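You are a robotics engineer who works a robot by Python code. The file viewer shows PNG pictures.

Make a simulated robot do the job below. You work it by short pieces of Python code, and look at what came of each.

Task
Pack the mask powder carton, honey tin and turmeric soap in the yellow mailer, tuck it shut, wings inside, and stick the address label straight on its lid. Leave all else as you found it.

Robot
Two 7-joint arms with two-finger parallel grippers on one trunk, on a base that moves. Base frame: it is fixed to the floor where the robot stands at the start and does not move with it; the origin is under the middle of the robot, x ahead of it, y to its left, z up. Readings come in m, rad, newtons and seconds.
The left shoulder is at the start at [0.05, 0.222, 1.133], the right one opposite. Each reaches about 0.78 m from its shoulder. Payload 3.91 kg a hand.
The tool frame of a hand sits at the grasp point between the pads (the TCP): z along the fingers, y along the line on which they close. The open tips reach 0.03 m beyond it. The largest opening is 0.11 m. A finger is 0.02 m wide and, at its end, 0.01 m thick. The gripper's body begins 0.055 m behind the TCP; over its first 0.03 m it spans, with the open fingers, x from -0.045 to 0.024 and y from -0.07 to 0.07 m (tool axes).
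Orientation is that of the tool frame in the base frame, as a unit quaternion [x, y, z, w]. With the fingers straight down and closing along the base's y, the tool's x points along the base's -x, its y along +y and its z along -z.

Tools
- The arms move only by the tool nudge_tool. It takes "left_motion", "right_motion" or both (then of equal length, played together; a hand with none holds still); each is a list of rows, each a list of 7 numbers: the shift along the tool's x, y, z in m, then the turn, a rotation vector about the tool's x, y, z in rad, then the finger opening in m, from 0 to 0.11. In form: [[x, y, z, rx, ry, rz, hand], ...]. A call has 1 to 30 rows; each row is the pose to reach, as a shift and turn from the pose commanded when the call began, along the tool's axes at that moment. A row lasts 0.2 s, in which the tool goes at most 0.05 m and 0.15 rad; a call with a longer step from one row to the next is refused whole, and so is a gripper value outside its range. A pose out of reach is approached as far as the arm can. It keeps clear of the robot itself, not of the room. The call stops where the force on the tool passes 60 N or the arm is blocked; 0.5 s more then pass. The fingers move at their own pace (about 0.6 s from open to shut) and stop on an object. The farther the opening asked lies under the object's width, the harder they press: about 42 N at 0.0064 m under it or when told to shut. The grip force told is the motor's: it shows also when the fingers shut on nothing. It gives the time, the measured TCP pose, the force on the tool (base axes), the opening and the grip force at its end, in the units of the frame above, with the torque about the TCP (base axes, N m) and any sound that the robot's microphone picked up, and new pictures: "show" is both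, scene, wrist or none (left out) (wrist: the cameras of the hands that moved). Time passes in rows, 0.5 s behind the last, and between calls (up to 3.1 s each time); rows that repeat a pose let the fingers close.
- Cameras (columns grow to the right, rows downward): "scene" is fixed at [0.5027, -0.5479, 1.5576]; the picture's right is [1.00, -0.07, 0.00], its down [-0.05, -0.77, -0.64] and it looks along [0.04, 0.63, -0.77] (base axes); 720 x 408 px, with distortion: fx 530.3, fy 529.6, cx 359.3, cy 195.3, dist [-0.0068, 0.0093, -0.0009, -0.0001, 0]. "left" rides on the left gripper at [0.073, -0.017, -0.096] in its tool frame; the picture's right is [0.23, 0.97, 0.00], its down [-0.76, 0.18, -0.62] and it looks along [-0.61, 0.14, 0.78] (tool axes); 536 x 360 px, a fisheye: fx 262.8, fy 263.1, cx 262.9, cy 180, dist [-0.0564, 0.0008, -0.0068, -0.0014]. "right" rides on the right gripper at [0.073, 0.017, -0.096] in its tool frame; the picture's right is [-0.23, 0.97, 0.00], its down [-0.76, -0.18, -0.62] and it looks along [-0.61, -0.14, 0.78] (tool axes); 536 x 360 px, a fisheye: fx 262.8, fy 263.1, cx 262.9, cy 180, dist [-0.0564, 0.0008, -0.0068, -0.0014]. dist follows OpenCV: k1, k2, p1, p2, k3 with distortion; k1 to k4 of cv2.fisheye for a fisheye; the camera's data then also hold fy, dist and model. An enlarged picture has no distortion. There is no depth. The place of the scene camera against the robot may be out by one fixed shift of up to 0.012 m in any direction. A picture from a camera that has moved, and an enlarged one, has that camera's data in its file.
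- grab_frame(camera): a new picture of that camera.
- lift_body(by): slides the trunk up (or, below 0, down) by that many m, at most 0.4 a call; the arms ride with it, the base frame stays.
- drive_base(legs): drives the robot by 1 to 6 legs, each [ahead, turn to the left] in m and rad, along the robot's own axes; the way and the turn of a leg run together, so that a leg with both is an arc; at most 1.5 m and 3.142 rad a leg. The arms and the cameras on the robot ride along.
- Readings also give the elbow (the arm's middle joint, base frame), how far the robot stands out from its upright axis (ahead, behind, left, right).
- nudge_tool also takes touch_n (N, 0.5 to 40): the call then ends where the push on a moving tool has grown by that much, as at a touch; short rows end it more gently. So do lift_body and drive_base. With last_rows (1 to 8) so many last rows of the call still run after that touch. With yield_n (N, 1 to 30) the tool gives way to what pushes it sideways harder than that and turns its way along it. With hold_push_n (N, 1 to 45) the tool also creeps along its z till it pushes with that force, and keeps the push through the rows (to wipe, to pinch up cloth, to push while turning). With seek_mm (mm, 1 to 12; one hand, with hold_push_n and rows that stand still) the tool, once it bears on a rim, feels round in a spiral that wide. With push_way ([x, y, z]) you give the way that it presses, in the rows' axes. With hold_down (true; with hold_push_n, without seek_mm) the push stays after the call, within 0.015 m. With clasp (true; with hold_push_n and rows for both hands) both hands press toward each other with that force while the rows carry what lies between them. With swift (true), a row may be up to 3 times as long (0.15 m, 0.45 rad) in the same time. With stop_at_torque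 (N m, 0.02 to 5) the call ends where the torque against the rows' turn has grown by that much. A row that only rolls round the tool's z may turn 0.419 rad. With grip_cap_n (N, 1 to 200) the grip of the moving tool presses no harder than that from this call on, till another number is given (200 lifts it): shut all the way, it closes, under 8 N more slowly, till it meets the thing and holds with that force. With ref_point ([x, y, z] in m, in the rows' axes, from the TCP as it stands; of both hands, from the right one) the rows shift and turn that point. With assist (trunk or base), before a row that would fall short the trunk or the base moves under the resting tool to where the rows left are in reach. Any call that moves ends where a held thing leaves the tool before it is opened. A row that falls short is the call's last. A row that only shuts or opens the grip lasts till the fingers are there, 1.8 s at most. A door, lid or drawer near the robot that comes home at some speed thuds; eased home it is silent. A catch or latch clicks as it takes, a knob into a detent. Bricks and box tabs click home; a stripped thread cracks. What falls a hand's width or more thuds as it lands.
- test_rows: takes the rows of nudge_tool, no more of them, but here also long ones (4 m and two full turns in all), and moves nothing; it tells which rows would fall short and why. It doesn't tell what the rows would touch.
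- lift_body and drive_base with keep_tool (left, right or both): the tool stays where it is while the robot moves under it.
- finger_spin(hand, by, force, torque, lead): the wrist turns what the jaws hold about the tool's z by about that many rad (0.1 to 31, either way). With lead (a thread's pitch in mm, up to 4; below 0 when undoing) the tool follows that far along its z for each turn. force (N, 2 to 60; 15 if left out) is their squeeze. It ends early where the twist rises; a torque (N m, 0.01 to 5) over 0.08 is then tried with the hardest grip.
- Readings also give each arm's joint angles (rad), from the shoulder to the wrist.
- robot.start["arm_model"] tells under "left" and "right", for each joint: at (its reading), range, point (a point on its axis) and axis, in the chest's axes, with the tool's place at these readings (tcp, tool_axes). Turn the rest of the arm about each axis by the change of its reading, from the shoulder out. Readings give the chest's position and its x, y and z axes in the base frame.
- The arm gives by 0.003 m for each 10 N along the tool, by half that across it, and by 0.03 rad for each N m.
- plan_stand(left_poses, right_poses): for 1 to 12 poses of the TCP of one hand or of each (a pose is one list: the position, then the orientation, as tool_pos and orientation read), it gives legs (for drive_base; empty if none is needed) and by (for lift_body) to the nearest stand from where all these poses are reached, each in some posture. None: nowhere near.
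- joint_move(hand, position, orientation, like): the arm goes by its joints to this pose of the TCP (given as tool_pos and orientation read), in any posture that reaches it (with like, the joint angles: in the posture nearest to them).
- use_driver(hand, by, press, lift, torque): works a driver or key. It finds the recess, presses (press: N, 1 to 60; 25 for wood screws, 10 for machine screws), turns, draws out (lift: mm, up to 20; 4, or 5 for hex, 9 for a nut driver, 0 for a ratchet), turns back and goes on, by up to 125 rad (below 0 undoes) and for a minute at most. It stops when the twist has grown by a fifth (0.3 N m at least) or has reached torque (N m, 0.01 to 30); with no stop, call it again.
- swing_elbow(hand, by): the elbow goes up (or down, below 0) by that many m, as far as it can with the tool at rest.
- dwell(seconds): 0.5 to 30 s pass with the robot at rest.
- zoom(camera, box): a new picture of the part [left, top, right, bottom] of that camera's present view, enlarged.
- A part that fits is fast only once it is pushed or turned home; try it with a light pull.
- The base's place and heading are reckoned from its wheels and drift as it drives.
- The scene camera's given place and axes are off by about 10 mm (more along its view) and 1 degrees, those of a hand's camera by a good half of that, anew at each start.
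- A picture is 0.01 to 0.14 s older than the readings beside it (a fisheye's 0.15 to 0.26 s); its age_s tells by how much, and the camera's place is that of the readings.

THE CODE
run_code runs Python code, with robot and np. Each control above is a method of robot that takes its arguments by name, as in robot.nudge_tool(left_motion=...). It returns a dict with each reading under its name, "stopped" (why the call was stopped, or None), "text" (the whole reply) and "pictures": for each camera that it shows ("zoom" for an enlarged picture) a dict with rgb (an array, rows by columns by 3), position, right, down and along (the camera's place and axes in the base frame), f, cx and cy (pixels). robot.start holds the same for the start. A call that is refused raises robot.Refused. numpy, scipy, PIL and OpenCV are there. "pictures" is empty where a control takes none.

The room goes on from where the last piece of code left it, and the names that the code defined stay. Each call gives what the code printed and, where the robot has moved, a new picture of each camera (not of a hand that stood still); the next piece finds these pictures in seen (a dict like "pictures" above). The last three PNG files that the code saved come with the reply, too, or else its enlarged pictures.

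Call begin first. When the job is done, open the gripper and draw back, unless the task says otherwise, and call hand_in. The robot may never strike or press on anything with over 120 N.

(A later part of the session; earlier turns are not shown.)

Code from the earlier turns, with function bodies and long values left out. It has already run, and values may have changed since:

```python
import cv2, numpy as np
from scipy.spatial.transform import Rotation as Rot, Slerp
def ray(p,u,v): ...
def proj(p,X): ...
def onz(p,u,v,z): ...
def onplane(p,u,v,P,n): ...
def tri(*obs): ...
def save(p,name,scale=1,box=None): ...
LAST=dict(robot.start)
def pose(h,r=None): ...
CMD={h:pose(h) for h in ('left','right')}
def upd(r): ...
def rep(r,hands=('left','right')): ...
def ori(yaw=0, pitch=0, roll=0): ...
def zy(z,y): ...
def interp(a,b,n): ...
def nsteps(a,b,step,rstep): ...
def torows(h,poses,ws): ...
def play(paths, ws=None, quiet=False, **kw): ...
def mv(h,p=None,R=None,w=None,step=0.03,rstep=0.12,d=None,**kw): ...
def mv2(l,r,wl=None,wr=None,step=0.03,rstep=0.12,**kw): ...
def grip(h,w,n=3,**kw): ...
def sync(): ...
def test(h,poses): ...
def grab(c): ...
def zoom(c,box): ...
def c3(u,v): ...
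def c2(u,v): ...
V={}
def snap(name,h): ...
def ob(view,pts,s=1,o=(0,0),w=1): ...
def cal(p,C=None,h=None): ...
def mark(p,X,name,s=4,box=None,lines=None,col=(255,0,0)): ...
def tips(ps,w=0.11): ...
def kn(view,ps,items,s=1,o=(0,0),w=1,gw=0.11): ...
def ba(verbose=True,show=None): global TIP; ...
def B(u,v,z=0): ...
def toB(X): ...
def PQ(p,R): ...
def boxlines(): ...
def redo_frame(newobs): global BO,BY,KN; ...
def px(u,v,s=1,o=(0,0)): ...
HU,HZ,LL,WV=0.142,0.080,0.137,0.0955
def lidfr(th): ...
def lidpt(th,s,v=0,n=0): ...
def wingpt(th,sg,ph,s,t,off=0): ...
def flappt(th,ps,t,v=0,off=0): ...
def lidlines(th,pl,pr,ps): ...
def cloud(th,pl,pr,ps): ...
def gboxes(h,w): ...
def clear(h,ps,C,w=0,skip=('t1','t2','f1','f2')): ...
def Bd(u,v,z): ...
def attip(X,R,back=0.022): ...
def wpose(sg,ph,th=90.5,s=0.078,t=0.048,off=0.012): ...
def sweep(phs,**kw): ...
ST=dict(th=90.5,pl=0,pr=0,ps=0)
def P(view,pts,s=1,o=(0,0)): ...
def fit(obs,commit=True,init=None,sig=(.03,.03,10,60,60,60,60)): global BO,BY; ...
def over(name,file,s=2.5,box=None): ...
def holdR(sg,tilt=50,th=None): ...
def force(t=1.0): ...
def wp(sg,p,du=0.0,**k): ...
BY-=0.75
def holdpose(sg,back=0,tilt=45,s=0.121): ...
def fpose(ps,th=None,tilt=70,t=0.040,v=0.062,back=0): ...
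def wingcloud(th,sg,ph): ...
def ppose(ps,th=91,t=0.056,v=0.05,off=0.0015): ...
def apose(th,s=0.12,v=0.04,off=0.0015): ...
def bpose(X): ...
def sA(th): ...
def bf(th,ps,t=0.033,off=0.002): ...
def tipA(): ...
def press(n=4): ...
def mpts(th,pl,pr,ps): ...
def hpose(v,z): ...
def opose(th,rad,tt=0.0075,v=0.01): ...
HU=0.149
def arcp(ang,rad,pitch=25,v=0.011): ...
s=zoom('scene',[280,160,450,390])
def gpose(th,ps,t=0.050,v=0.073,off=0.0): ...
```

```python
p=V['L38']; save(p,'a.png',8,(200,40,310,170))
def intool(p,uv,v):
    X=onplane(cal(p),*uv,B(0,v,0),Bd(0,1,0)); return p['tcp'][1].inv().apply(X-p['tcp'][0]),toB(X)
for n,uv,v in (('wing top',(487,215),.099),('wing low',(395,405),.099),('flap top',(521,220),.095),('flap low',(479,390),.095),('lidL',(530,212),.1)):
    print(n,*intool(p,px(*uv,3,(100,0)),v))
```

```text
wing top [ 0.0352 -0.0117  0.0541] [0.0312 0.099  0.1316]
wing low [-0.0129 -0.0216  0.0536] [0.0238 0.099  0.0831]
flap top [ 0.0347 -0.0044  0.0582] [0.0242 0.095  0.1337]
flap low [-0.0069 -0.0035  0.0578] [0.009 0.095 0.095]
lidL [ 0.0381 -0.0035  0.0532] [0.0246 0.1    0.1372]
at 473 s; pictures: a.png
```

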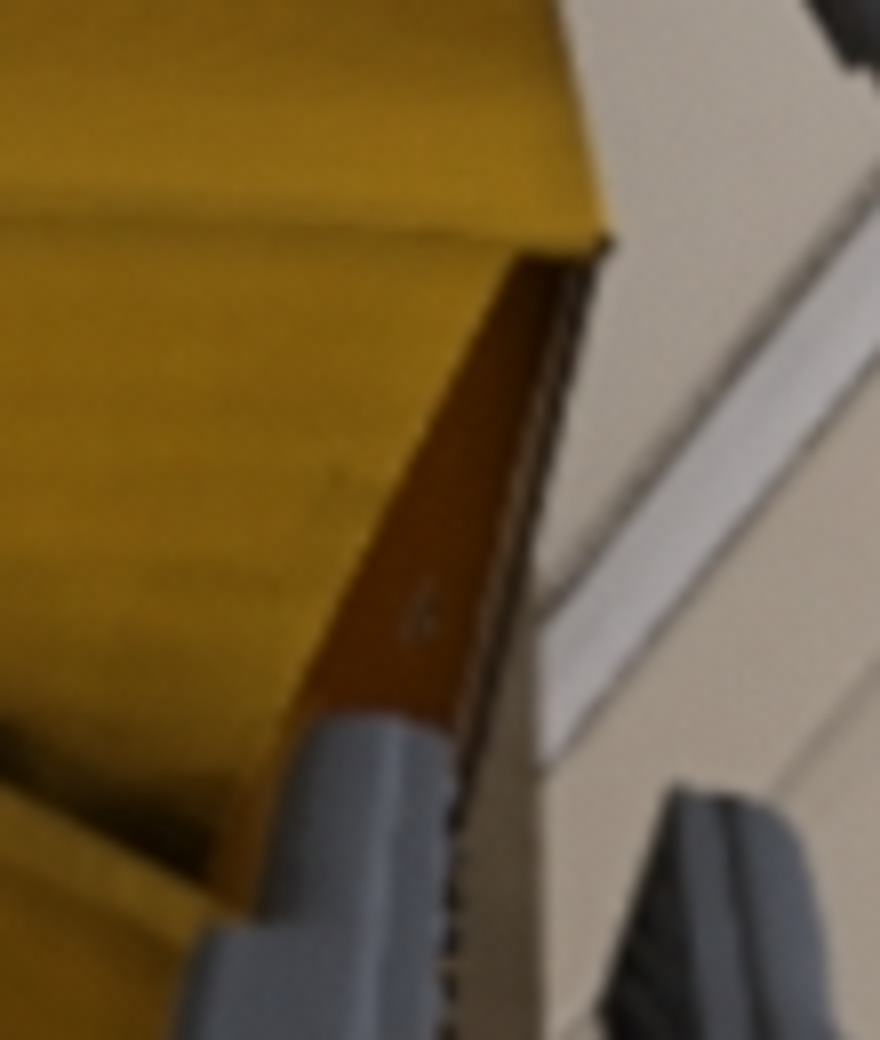

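```python
for n,uv,v in (('flap in top',(570,265),.095),('flap in low',(455,700),.095),('flap out low',(480,760),.095),('wing',(290,715),.099),('fing tip out',(305,725),.125),('fing tip in',(450,745),.125)):
    print(n,*intool(p,px(*uv,8,(200,40)),v))
def tl(h,x,y,z,**k): return mv(h,d=CMD[h][1].apply([x,y,z]),**k)
r=tl('left',-0.007,0.0003,0.020,step=0.005)
p=snap('L39','left'); save(p,'a.png',8,(200,40,310,170)); snap('R32','right'); save(V['R32'],'b.png',6,(310,10,470,140))
```

```text
flap in top [ 0.0345 -0.006   0.0582] [0.0256 0.095  0.133 ]
flap in low [-0.0054 -0.0059  0.0578] [0.0117 0.095  0.0956]
flap out low [-0.0106 -0.0025  0.0577] [0.0067 0.095  0.0919]
wing [-0.0079 -0.0194  0.0536] [0.0235 0.099  0.0886]
fing tip out [ 0.0056 -0.0181  0.0278] [0.0271 0.125  0.1014]
fing tip in [ 0.0064 -0.0079  0.0279] [0.0177 0.125  0.1056]
  left: pos [ 0.486  -0.0292  0.9572] z [-0.112 -0.994  0.01 ] y [-0.932  0.108  0.346] F [0.9, 0.8, 0.4] M [-0.01, -0.01, -0.01] w 0.0142 g 0.0
  stopped None | left joints allow a turn about the tool's z of: [2.094, -5.236]
at 474 s; pictures: scene, left, a.png, b.png
```

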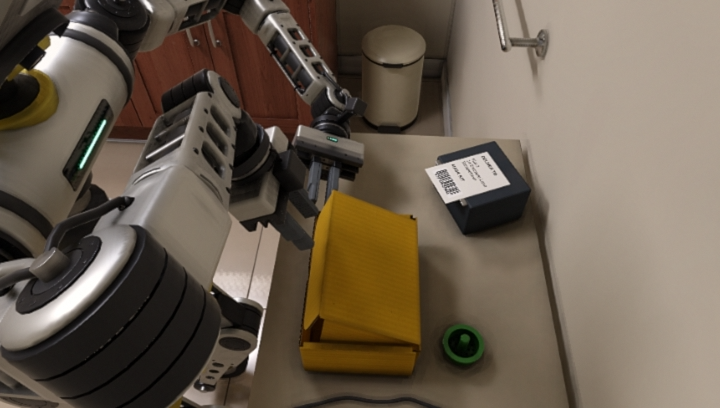

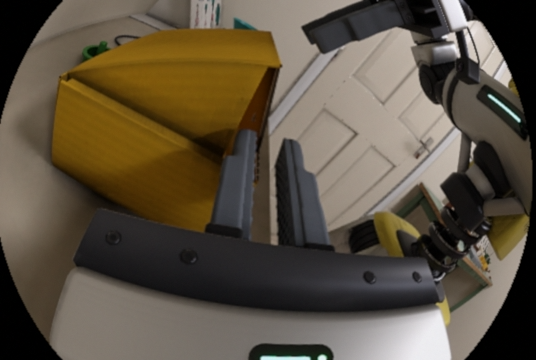

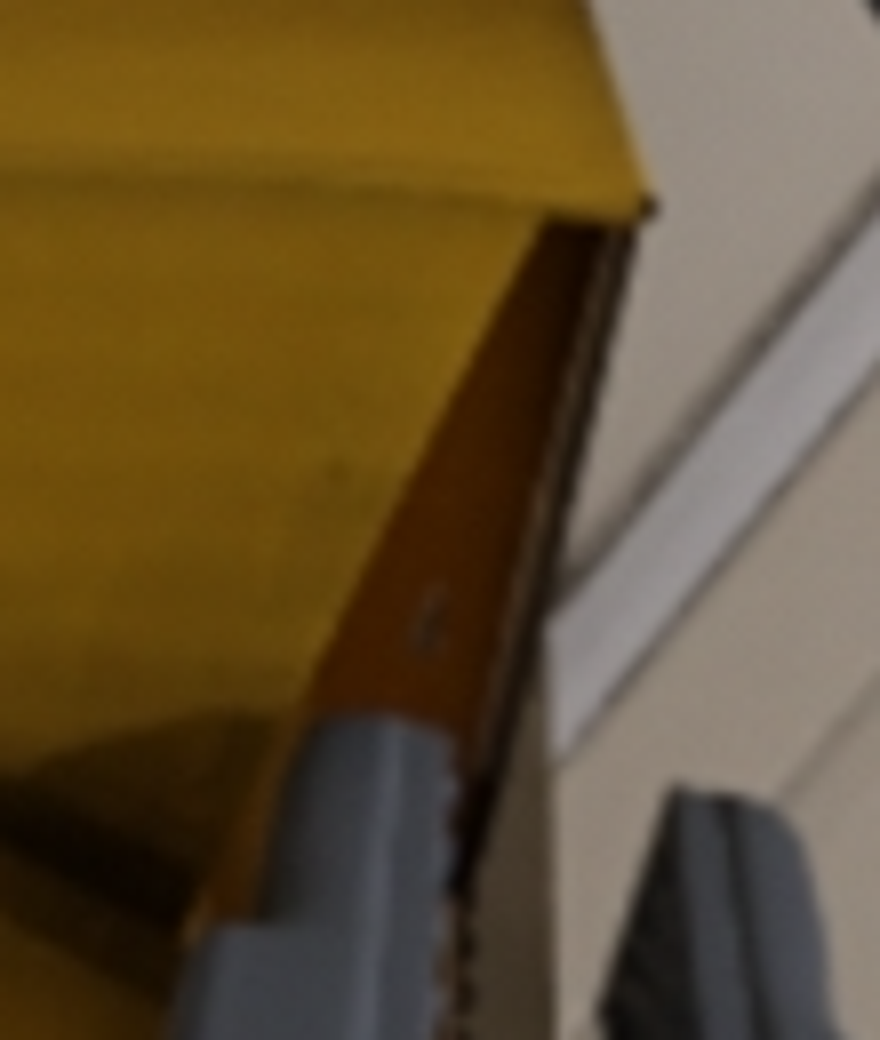

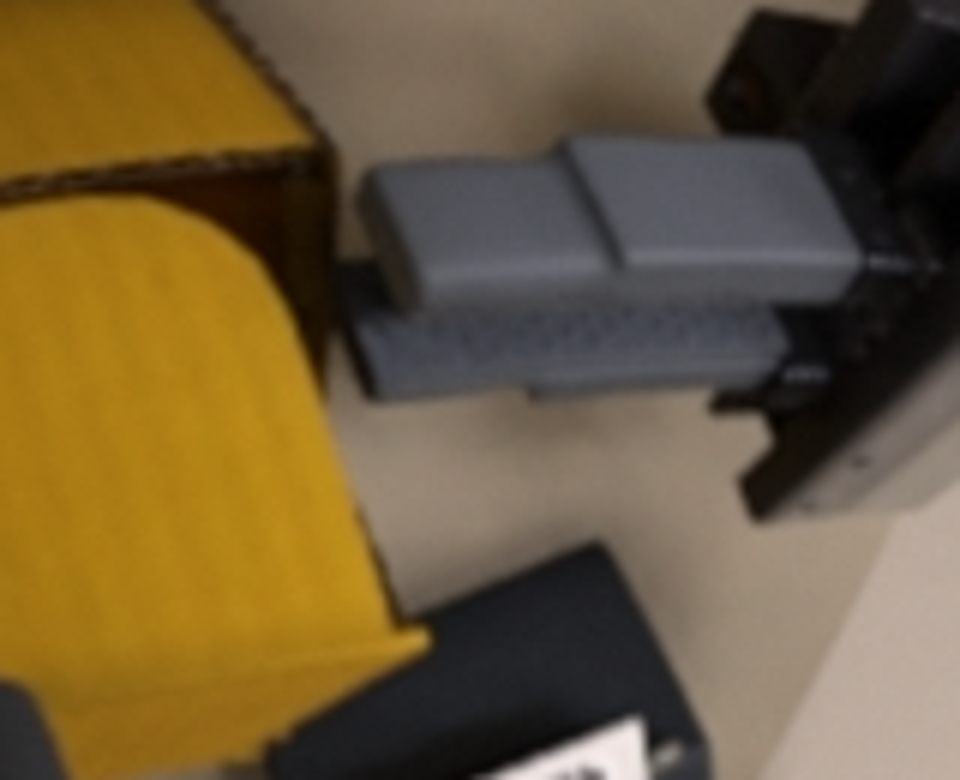

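```python
r=tl('left',0,0.0006,0.001,quiet=True)
r=tl('left',0,0,0.021,step=0.0015,touch_n=2)
print(toB(pose('left')[0]+pose('left')[1].apply([0,0,0.028])))
p=snap('L40','left'); save(p,'a.png',6,(170,30,330,190)); snap('R33','right'); save(V['R33'],'b.png',6,(310,10,470,140))
```

```text
left: pos [ 0.4826 -0.0507  0.9589] z [-0.114 -0.993  0.01 ] y [-0.931  0.11   0.347] F [-0.3, -0.2, -0.1] M [0.0, -0.01, -0.03] w 0.0142 g 0.0
  stopped None | left joints allow a turn about the tool's z of: [2.094, -5.411]
[0.0057 0.0832 0.0985]
at 478 s; pictures: scene, left, a.png, b.png
```

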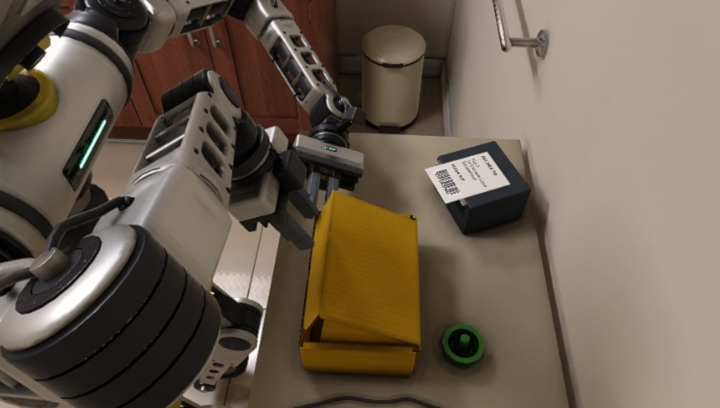

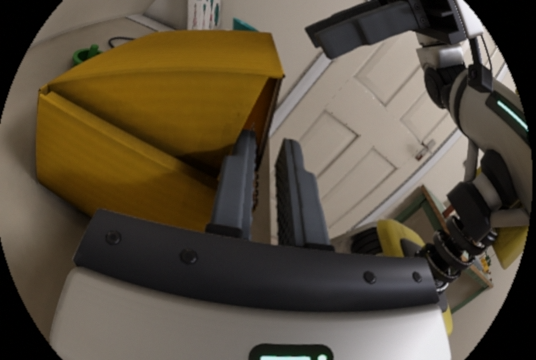

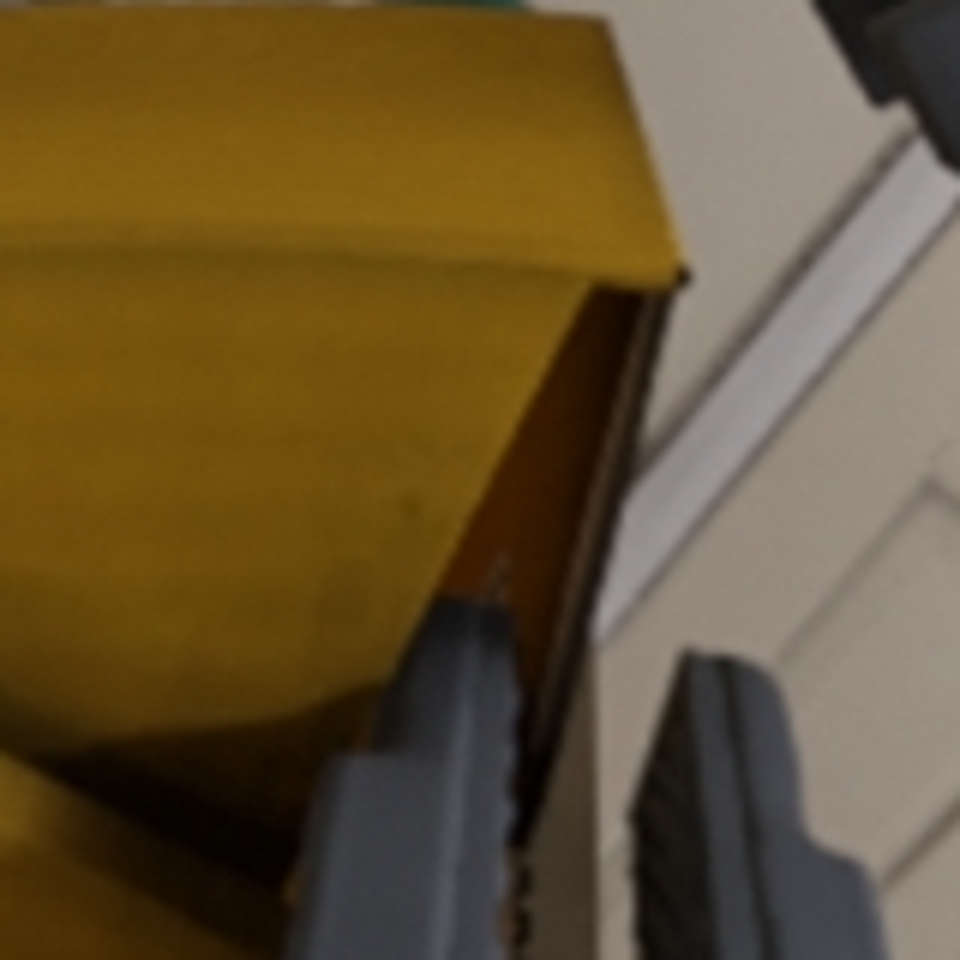

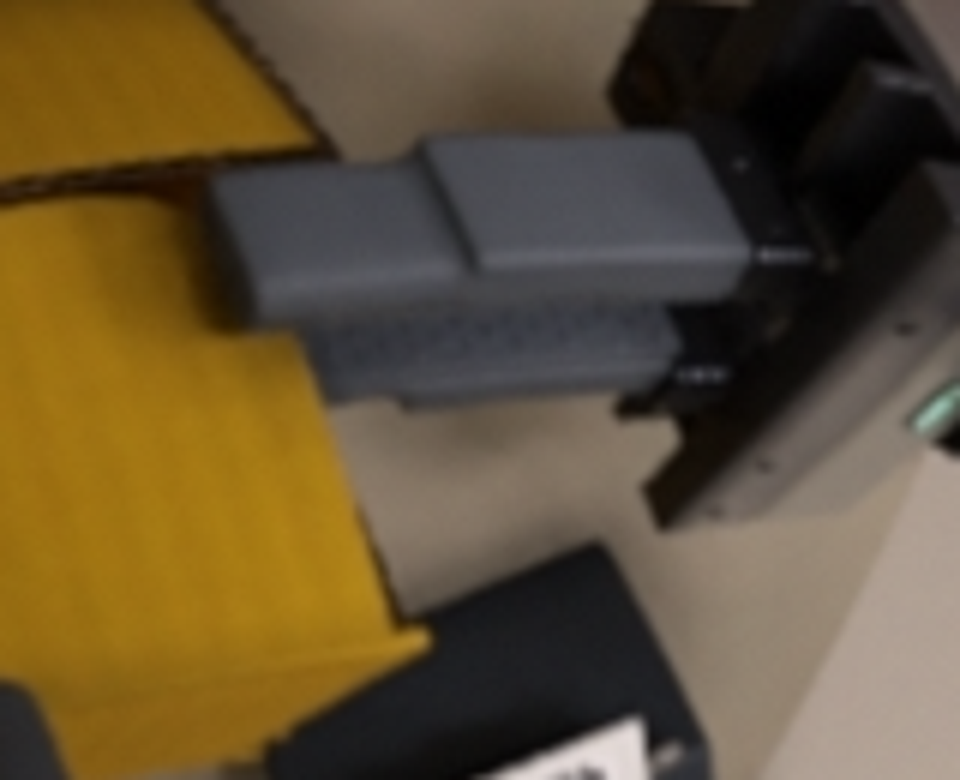

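```python
r=tl('left',0,0,0.009,step=0.0015,touch_n=2,quiet=True)
if not r['bad']:
    a=CMD['left']; b=(a[0]+a[1].apply([0,-0.0035,0]),a[1])
    r=play({'left':[b]*5},{'left':[0.014,0.0,0.0,0.0,0.0]},grip_cap_n=40)
    force()
    p=snap('L41','left'); save(p,'a.png',4,(10,10,330,230)); save(zoom('scene',[280,160,450,390]),'b.png',2,(160,0,560,411))
```

```text
left: pos [ 0.4842 -0.06    0.957 ] z [-0.102 -0.995  0.008] y [-0.932  0.098  0.348] F [0.4, 0.0, -0.2] M [0.16, 0.04, 0.02] w 0.0017 g 42.4
  stopped None | left joints allow a turn about the tool's z of: [2.094, -5.411]
    left F [0.18 0.22 0.2 ] M [0.056 0.036 0.08 ]
    right F [-0.45 -0.45 -0.3 ] M [ 0.009  0.011 -0.01 ]
at 481 s; pictures: scene, left, a.png, b.png
```

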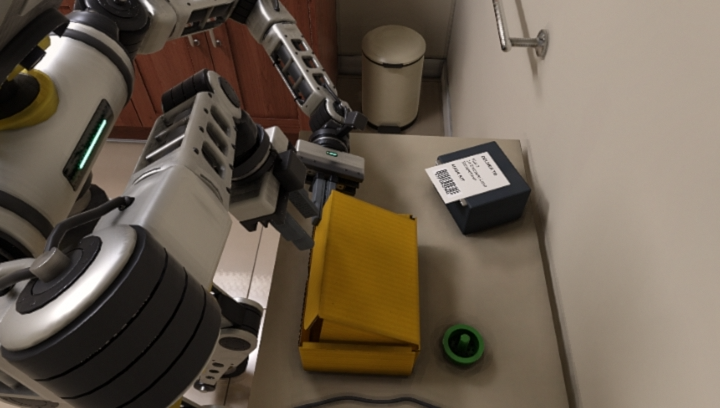

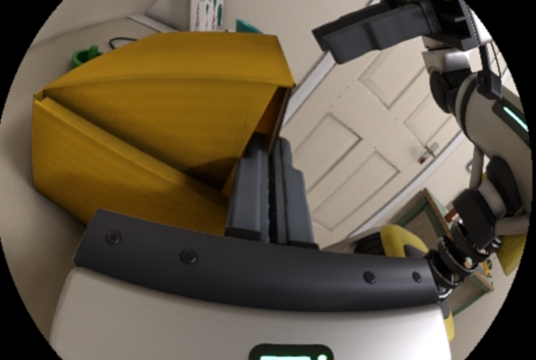

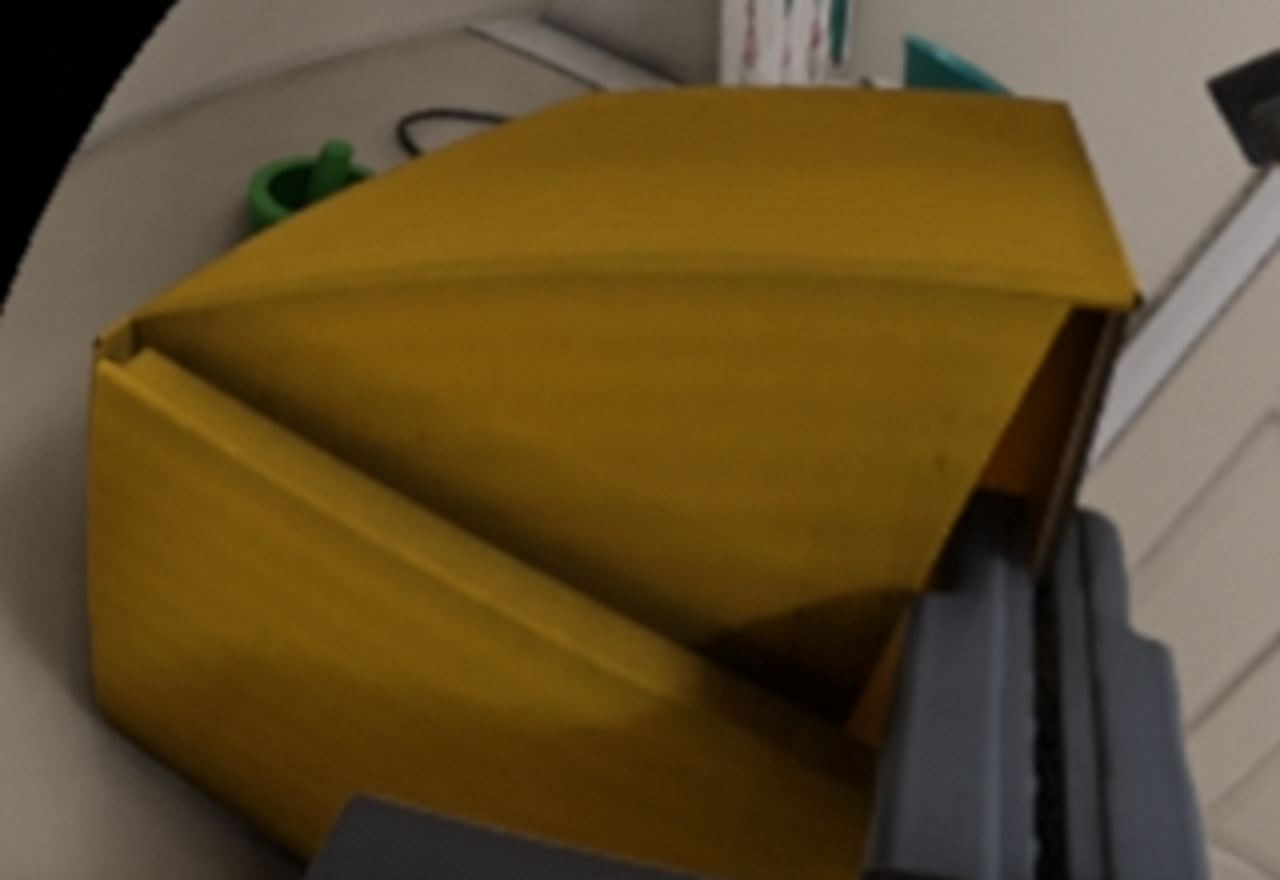

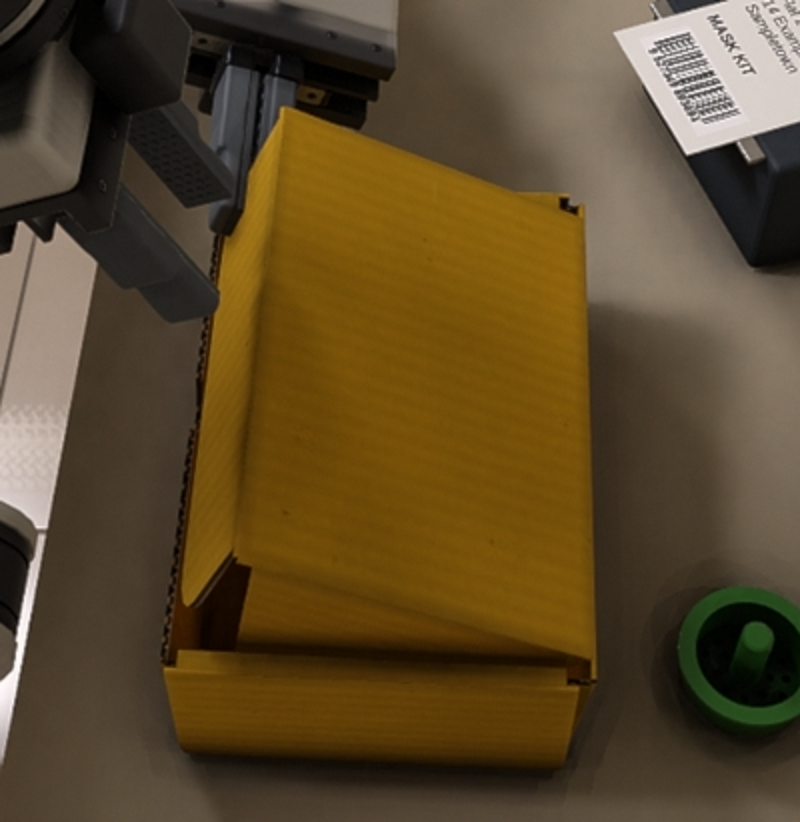

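```python
p=V['L41']
for n,uv,v in (('lidL',(1136,300),.100),('flap in',(1112,315),.095),('hinge',(99,346),.106),('bBL',(98,364),.111)):
    print(n,*intool(p,px(*uv,4,(10,10)),v))
r=mv('right',B(-0.02,-0.10,0.21),quiet=True)
r=mv('right',B(0.02,-0.19,0.20),ori(BY+60,25),w=0.08,quiet=True)
rep(r,['right'])
```

```text
lidL [ 0.046  -0.001   0.0027] [0.0253 0.1    0.1392]
flap in [ 0.0422 -0.0021  0.0076] [0.0251 0.095  0.1352]
hinge [ 0.0254 -0.1416 -0.0026] [0.15   0.106  0.0711]
bBL [ 0.0252 -0.1362 -0.0076] [0.1448 0.111  0.0727]
  OFF right [-0.0053  0.0111  0.0012] 0.1345605893912507
  right: pos [ 0.4582 -0.3406  1.0619] z [ 0.29   0.303 -0.908] y [-0.719  0.695  0.003] F [-0.6, -0.4, -0.2] M [-0.01, 0.0, -0.01] w 0.0798 g 0.1
  stopped None | right hand out of reach, approached as far as the arm can: row 9 (row 9: joint 7 at its end (1 is at the shoulder); short by 0.012 m and 0.122 rad) / right joints allow a turn about the tool's z of: [5.934, 0.0]
  right: pos [ 0.4582 -0.3406  1.0619] z [ 0.29   0.303 -0.908] y [-0.719  0.695  0.003] F [-0.6, -0.4, -0.2] M [-0.01, 0.0, -0.01] w 0.0798 g 0.1
  stopped None | right hand out of reach, approached as far as the arm can: row 9 (row 9: joint 7 at its end (1 is at the shoulder); short by 0.012 m and 0.122 rad) / right joints allow a turn about the tool's z of: [5.934, 0.0]
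at 486 s; pictures: scene, right
```

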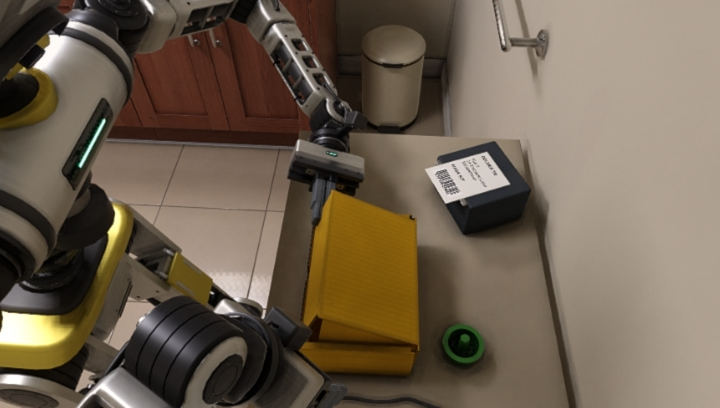

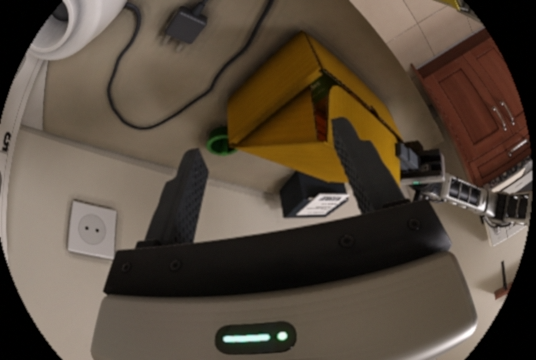

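```python
G0=CMD['left']; VAX=Bd(0,1,0); CR0=G0[0]+G0[1].apply([0.045,0,0]); HG0=B(0.149,0.1,0.076); TH0,PS0=27.0,96.0
def rotabout(ps,c,deg):
    R=Rot.from_rotvec(VAX*np.radians(deg)); return c+R.apply(ps[0]-c),R*ps[1]
def gp2(th,ps): return rotabout(rotabout(G0,CR0,PS0-ps),HG0,th-TH0)
def mom(t=1.5):
    r=robot.dwell(seconds=t); upd(r); ps=pose('left'); F=np.array(r['left_ft_force']); M=np.array(r['left_moment'])
    c=ps[0]+ps[1].apply([0.045,0,0]); Mc=M+np.cross(ps[0]-c,F)
    print('   F',Rot.from_euler('z',-BY,degrees=True).apply(F).round(2),'M about crease',round(Mc@VAX,3))
test('left',[gp2(38,96),gp2(38,60),gp2(38,10)])
r=play({'left':[gp2(t,96) for t in np.arange(28,38.1,1.25)]},quiet=True); mom()
r=play({'left':[gp2(38,p) for p in np.arange(93,77,-3)]},quiet=True); mom()
r=play({'left':[gp2(38,p) for p in np.arange(75,59,-3)]}); mom()
save(zoom('scene',[260,140,450,390]),'b.png',2,(140,0,560,411))
```

```text
every row is in reach
   F [ 0.63  0.67 -0.5 ] M about crease -0.017
   F [-0.74  0.32  0.4 ] M about crease -0.046
  left: pos [ 0.4701 -0.0598  1.0057] z [-0.108 -0.994  0.008] y [-0.391  0.05   0.919] F [-0.8, 0.5, 1.6] M [0.23, -0.21, -0.01] w 0.0017 g 42.1
  stopped None | left joints allow a turn about the tool's z of: [3.142, -4.538]
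   F [-0.81 -0.89  0.9 ] M about crease -0.105
at 495 s; pictures: scene, left, b.png
```

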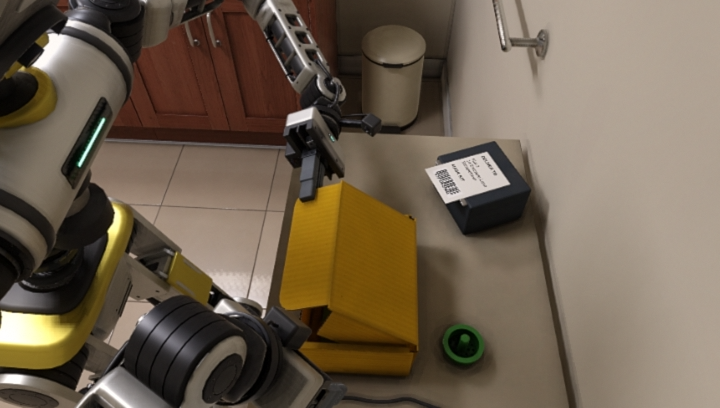

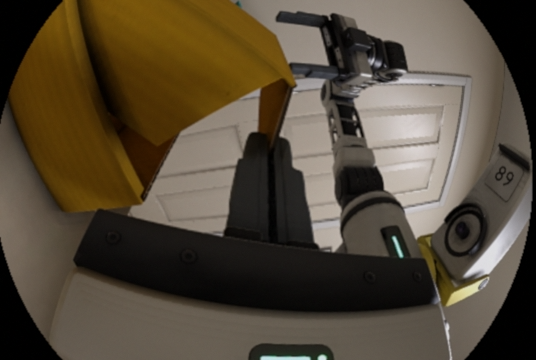

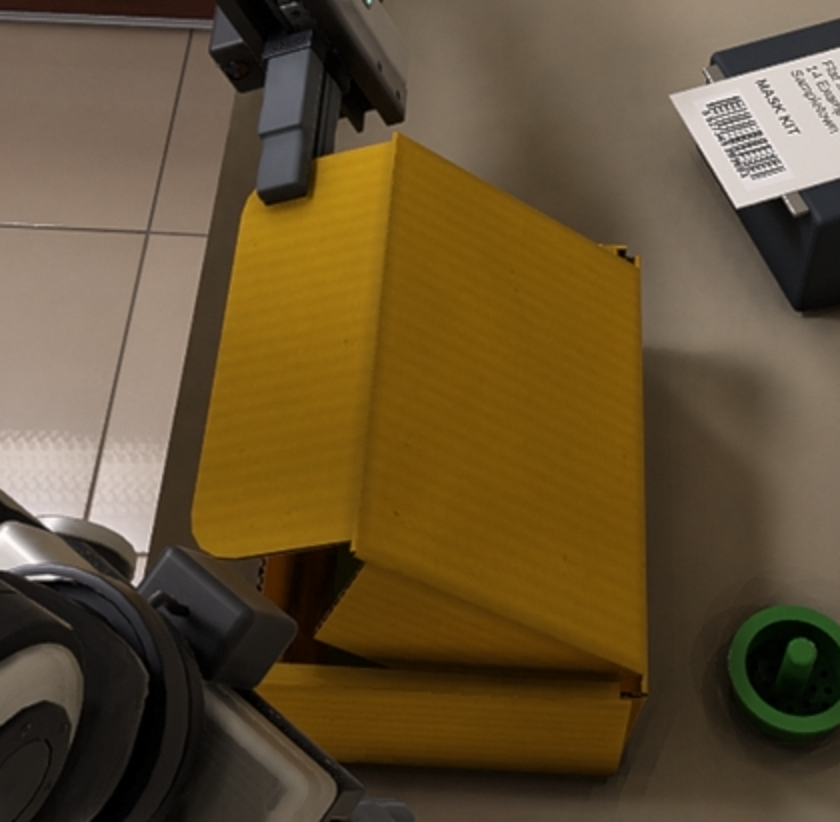

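```python
cur=60
for tgt in (45,30,15):
    r=play({'left':[gp2(38,p) for p in np.linspace(cur,tgt,6)[1:]]},quiet=True); cur=tgt; print(tgt); mom(2)
save(zoom('scene',[260,120,450,390]),'a.png',2,(140,0,560,411))
for tgt in (45,60,75,90):
    r=play({'left':[gp2(38,p) for p in np.linspace(cur,tgt,7)[1:]]},quiet=True); cur=tgt; print(tgt); mom(2)
save(zoom('scene',[260,140,450,390]),'b.png',2,(140,0,560,411))
```

```text
45
   F [-0.87  0.61  1.4 ] M about crease -0.035
30
   F [-0.15 -0.42  1.  ] M about crease -0.032
15
   F [-0.43  0.25  1.2 ] M about crease -0.009
45
   F [ 0.87 -0.61 -1.1 ] M about crease 0.032
60
   F [ 0.14 -0.39 -0.6 ] M about crease 0.13
75
   F [-0.25 -0.43 -0.8 ] M about crease 0.11
90
   F [-0.27 -0.33 -1.8 ] M about crease 0.096
at 520 s; pictures: scene, left, a.png, b.png
```

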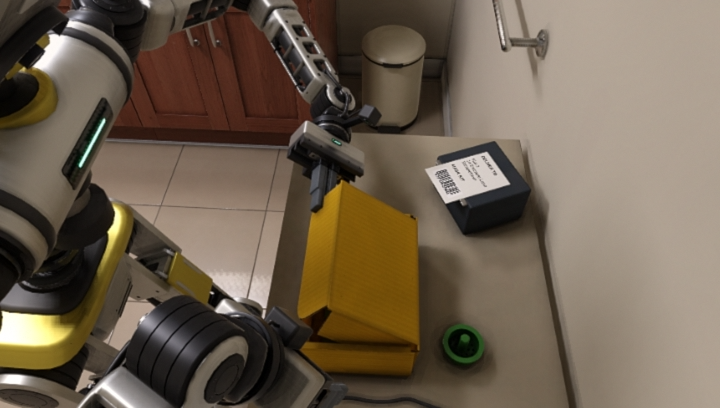

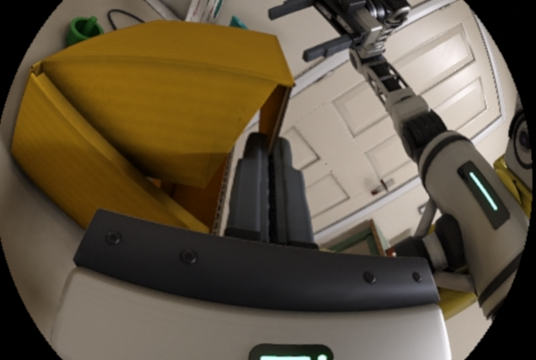

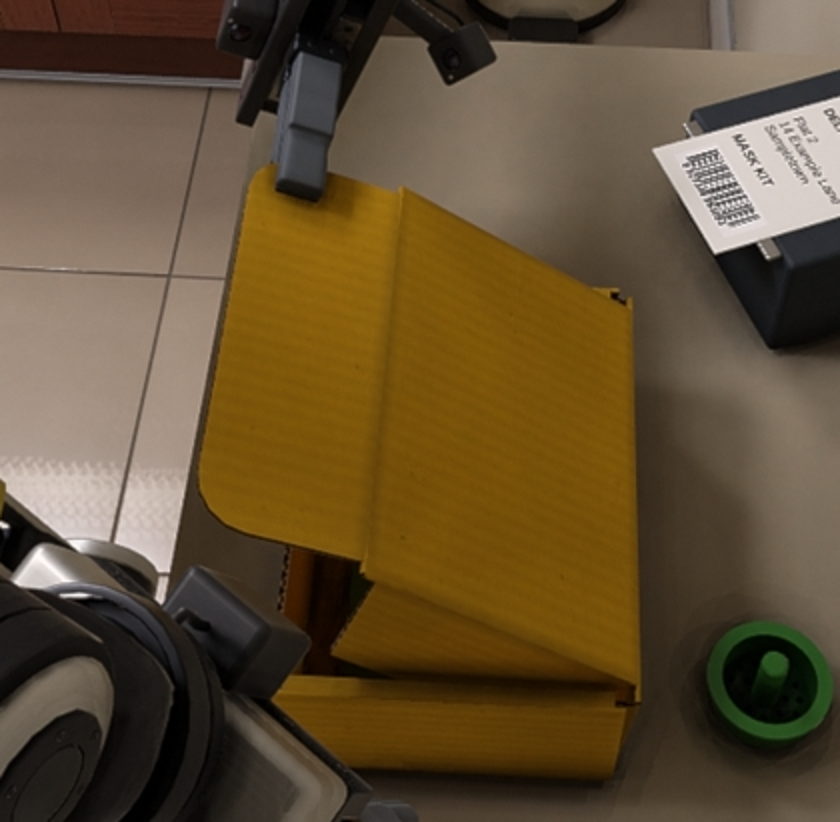

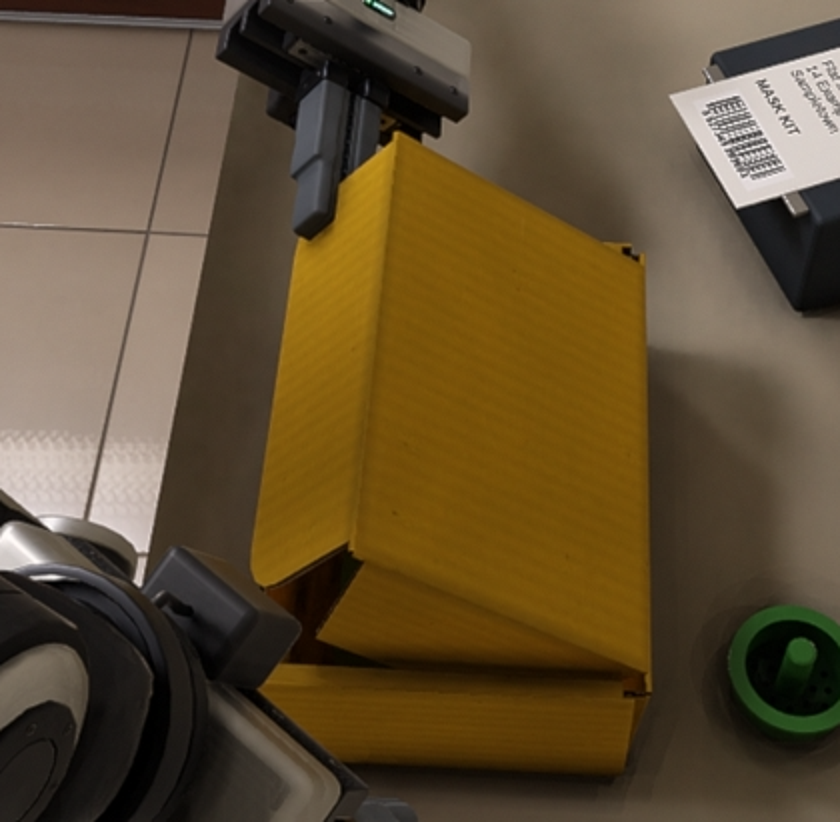

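```python
seq=list(zip(np.linspace(38,30.5,8),np.linspace(90,97,8)))[1:]
r=play({'left':[gp2(t,p) for t,p in seq]}); mom()
r=mv('right',B(0.0,-0.21,0.17),ori(BY+40,25),w=0.11,quiet=True)
snap('R34','right'); save(V['R34'],'a.png',5,(200,10,420,180))
save(zoom('scene',[270,290,390,380]),'b.png',1.5); snap('L42','left'); save(V['L42'],'c.png',5,(150,50,330,230))
```

```text
left: pos [ 0.4858 -0.0609  0.9644] z [-0.106 -0.994  0.009] y [-0.916  0.101  0.388] F [0.5, 0.5, -1.4] M [0.25, 0.11, 0.01] w 0.0017 g 42.4
  stopped None | left joints allow a turn about the tool's z of: [2.094, -5.411]
   F [ 0.15  0.42 -1.6 ] M about crease 0.15
at 524 s; pictures: scene, right, left, a.png, b.png, c.png
```

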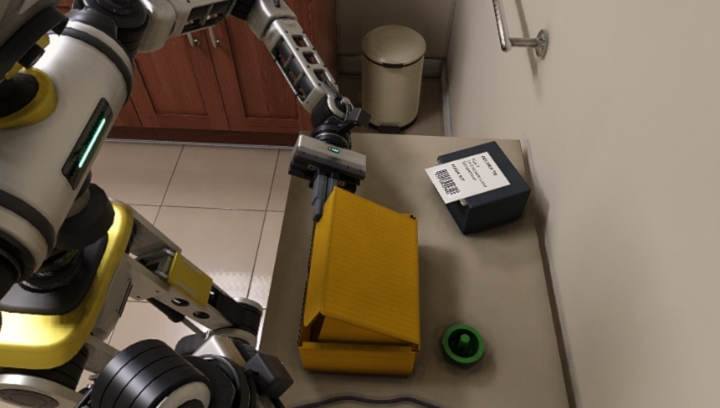

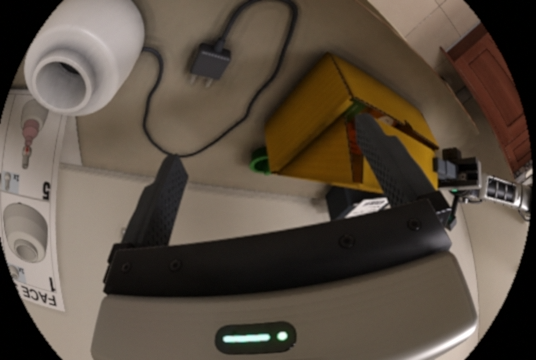

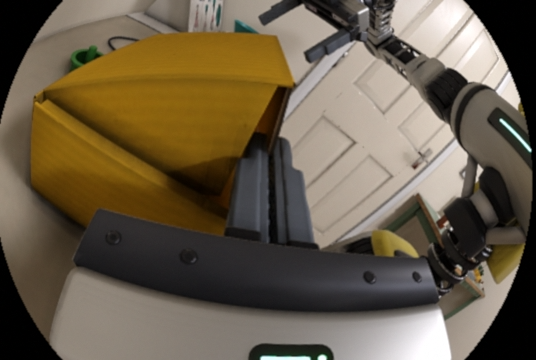

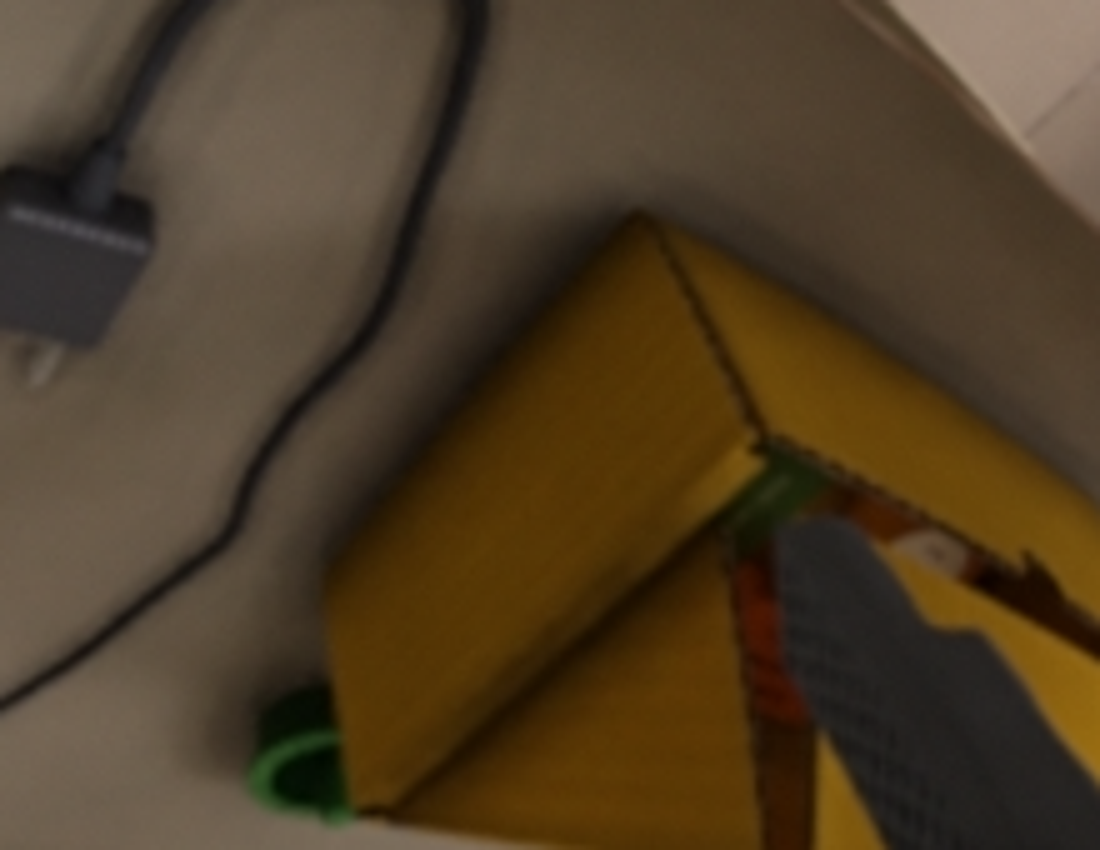

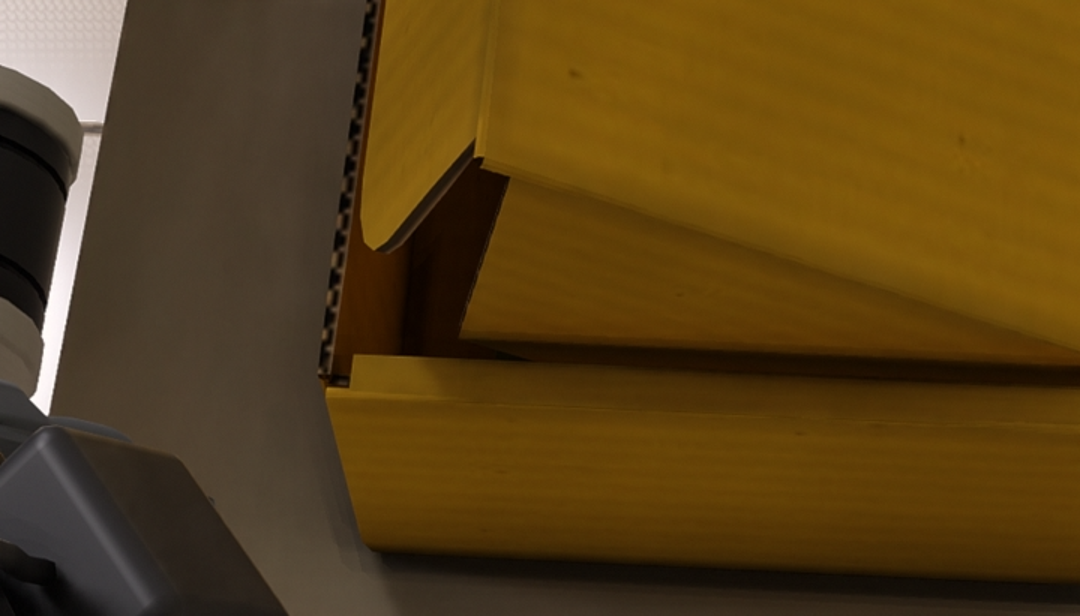

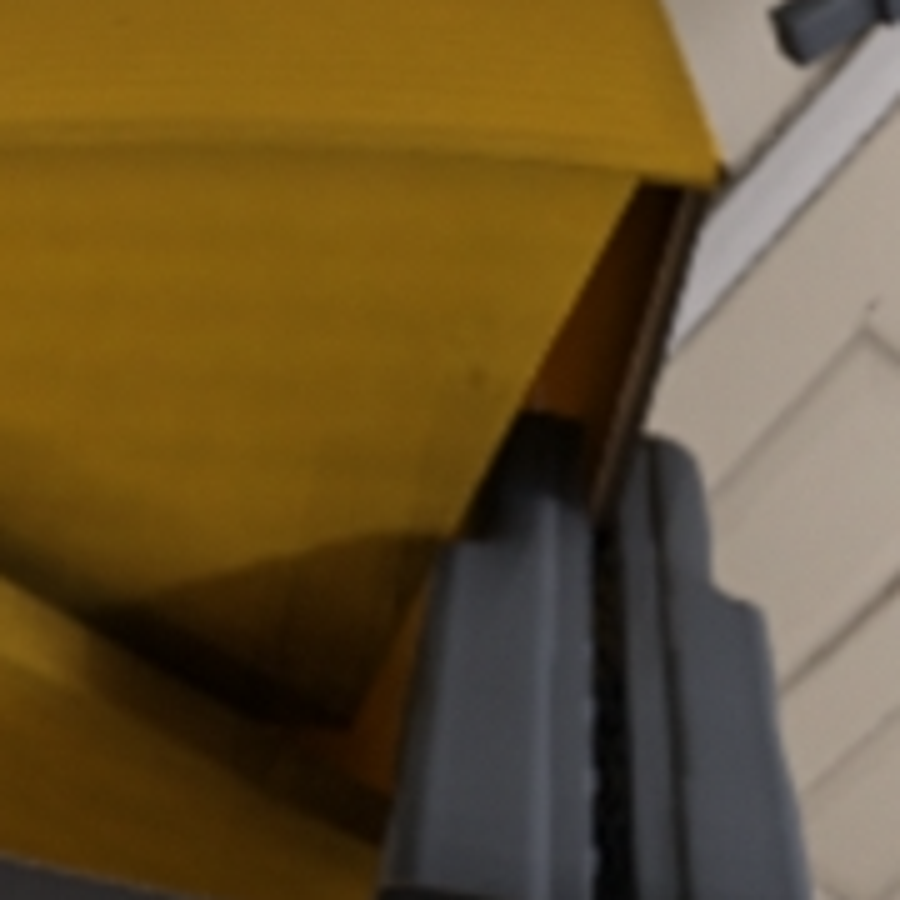

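```python
seq=list(zip(np.linspace(30.5,25.4,11),[97,97.5,98,98,98,98,98,98,98,98,98]))[1:]
r=play({'left':[gp2(t,p) for t,p in seq]},touch_n=4); mom(); print(toB(pose('left')[0]))
r=mv('right',B(-0.03,-0.16,0.17),ori(BY+35,20),w=0.11,quiet=True)
snap('R35','right'); save(V['R35'],'a.png',5,(230,0,450,170))
save(zoom('scene',[270,290,390,380]),'b.png',1.5); snap('L43','left'); save(V['L43'],'c.png',5,(150,50,330,230))
```

```text
left: pos [ 0.4853 -0.0597  0.9528] z [-0.104 -0.995  0.009] y [-0.951  0.102  0.291] F [0.1, -0.7, 1.0] M [0.19, 0.13, -0.02] w 0.0017 g 42.2
  stopped None | left joints allow a turn about the tool's z of: [1.92, -5.411]
   F [0.77 0.29 0.4 ] M about crease 0.133
[0.0095 0.1026 0.0921]
at 529 s; pictures: scene, right, left, a.png, b.png, c.png
```

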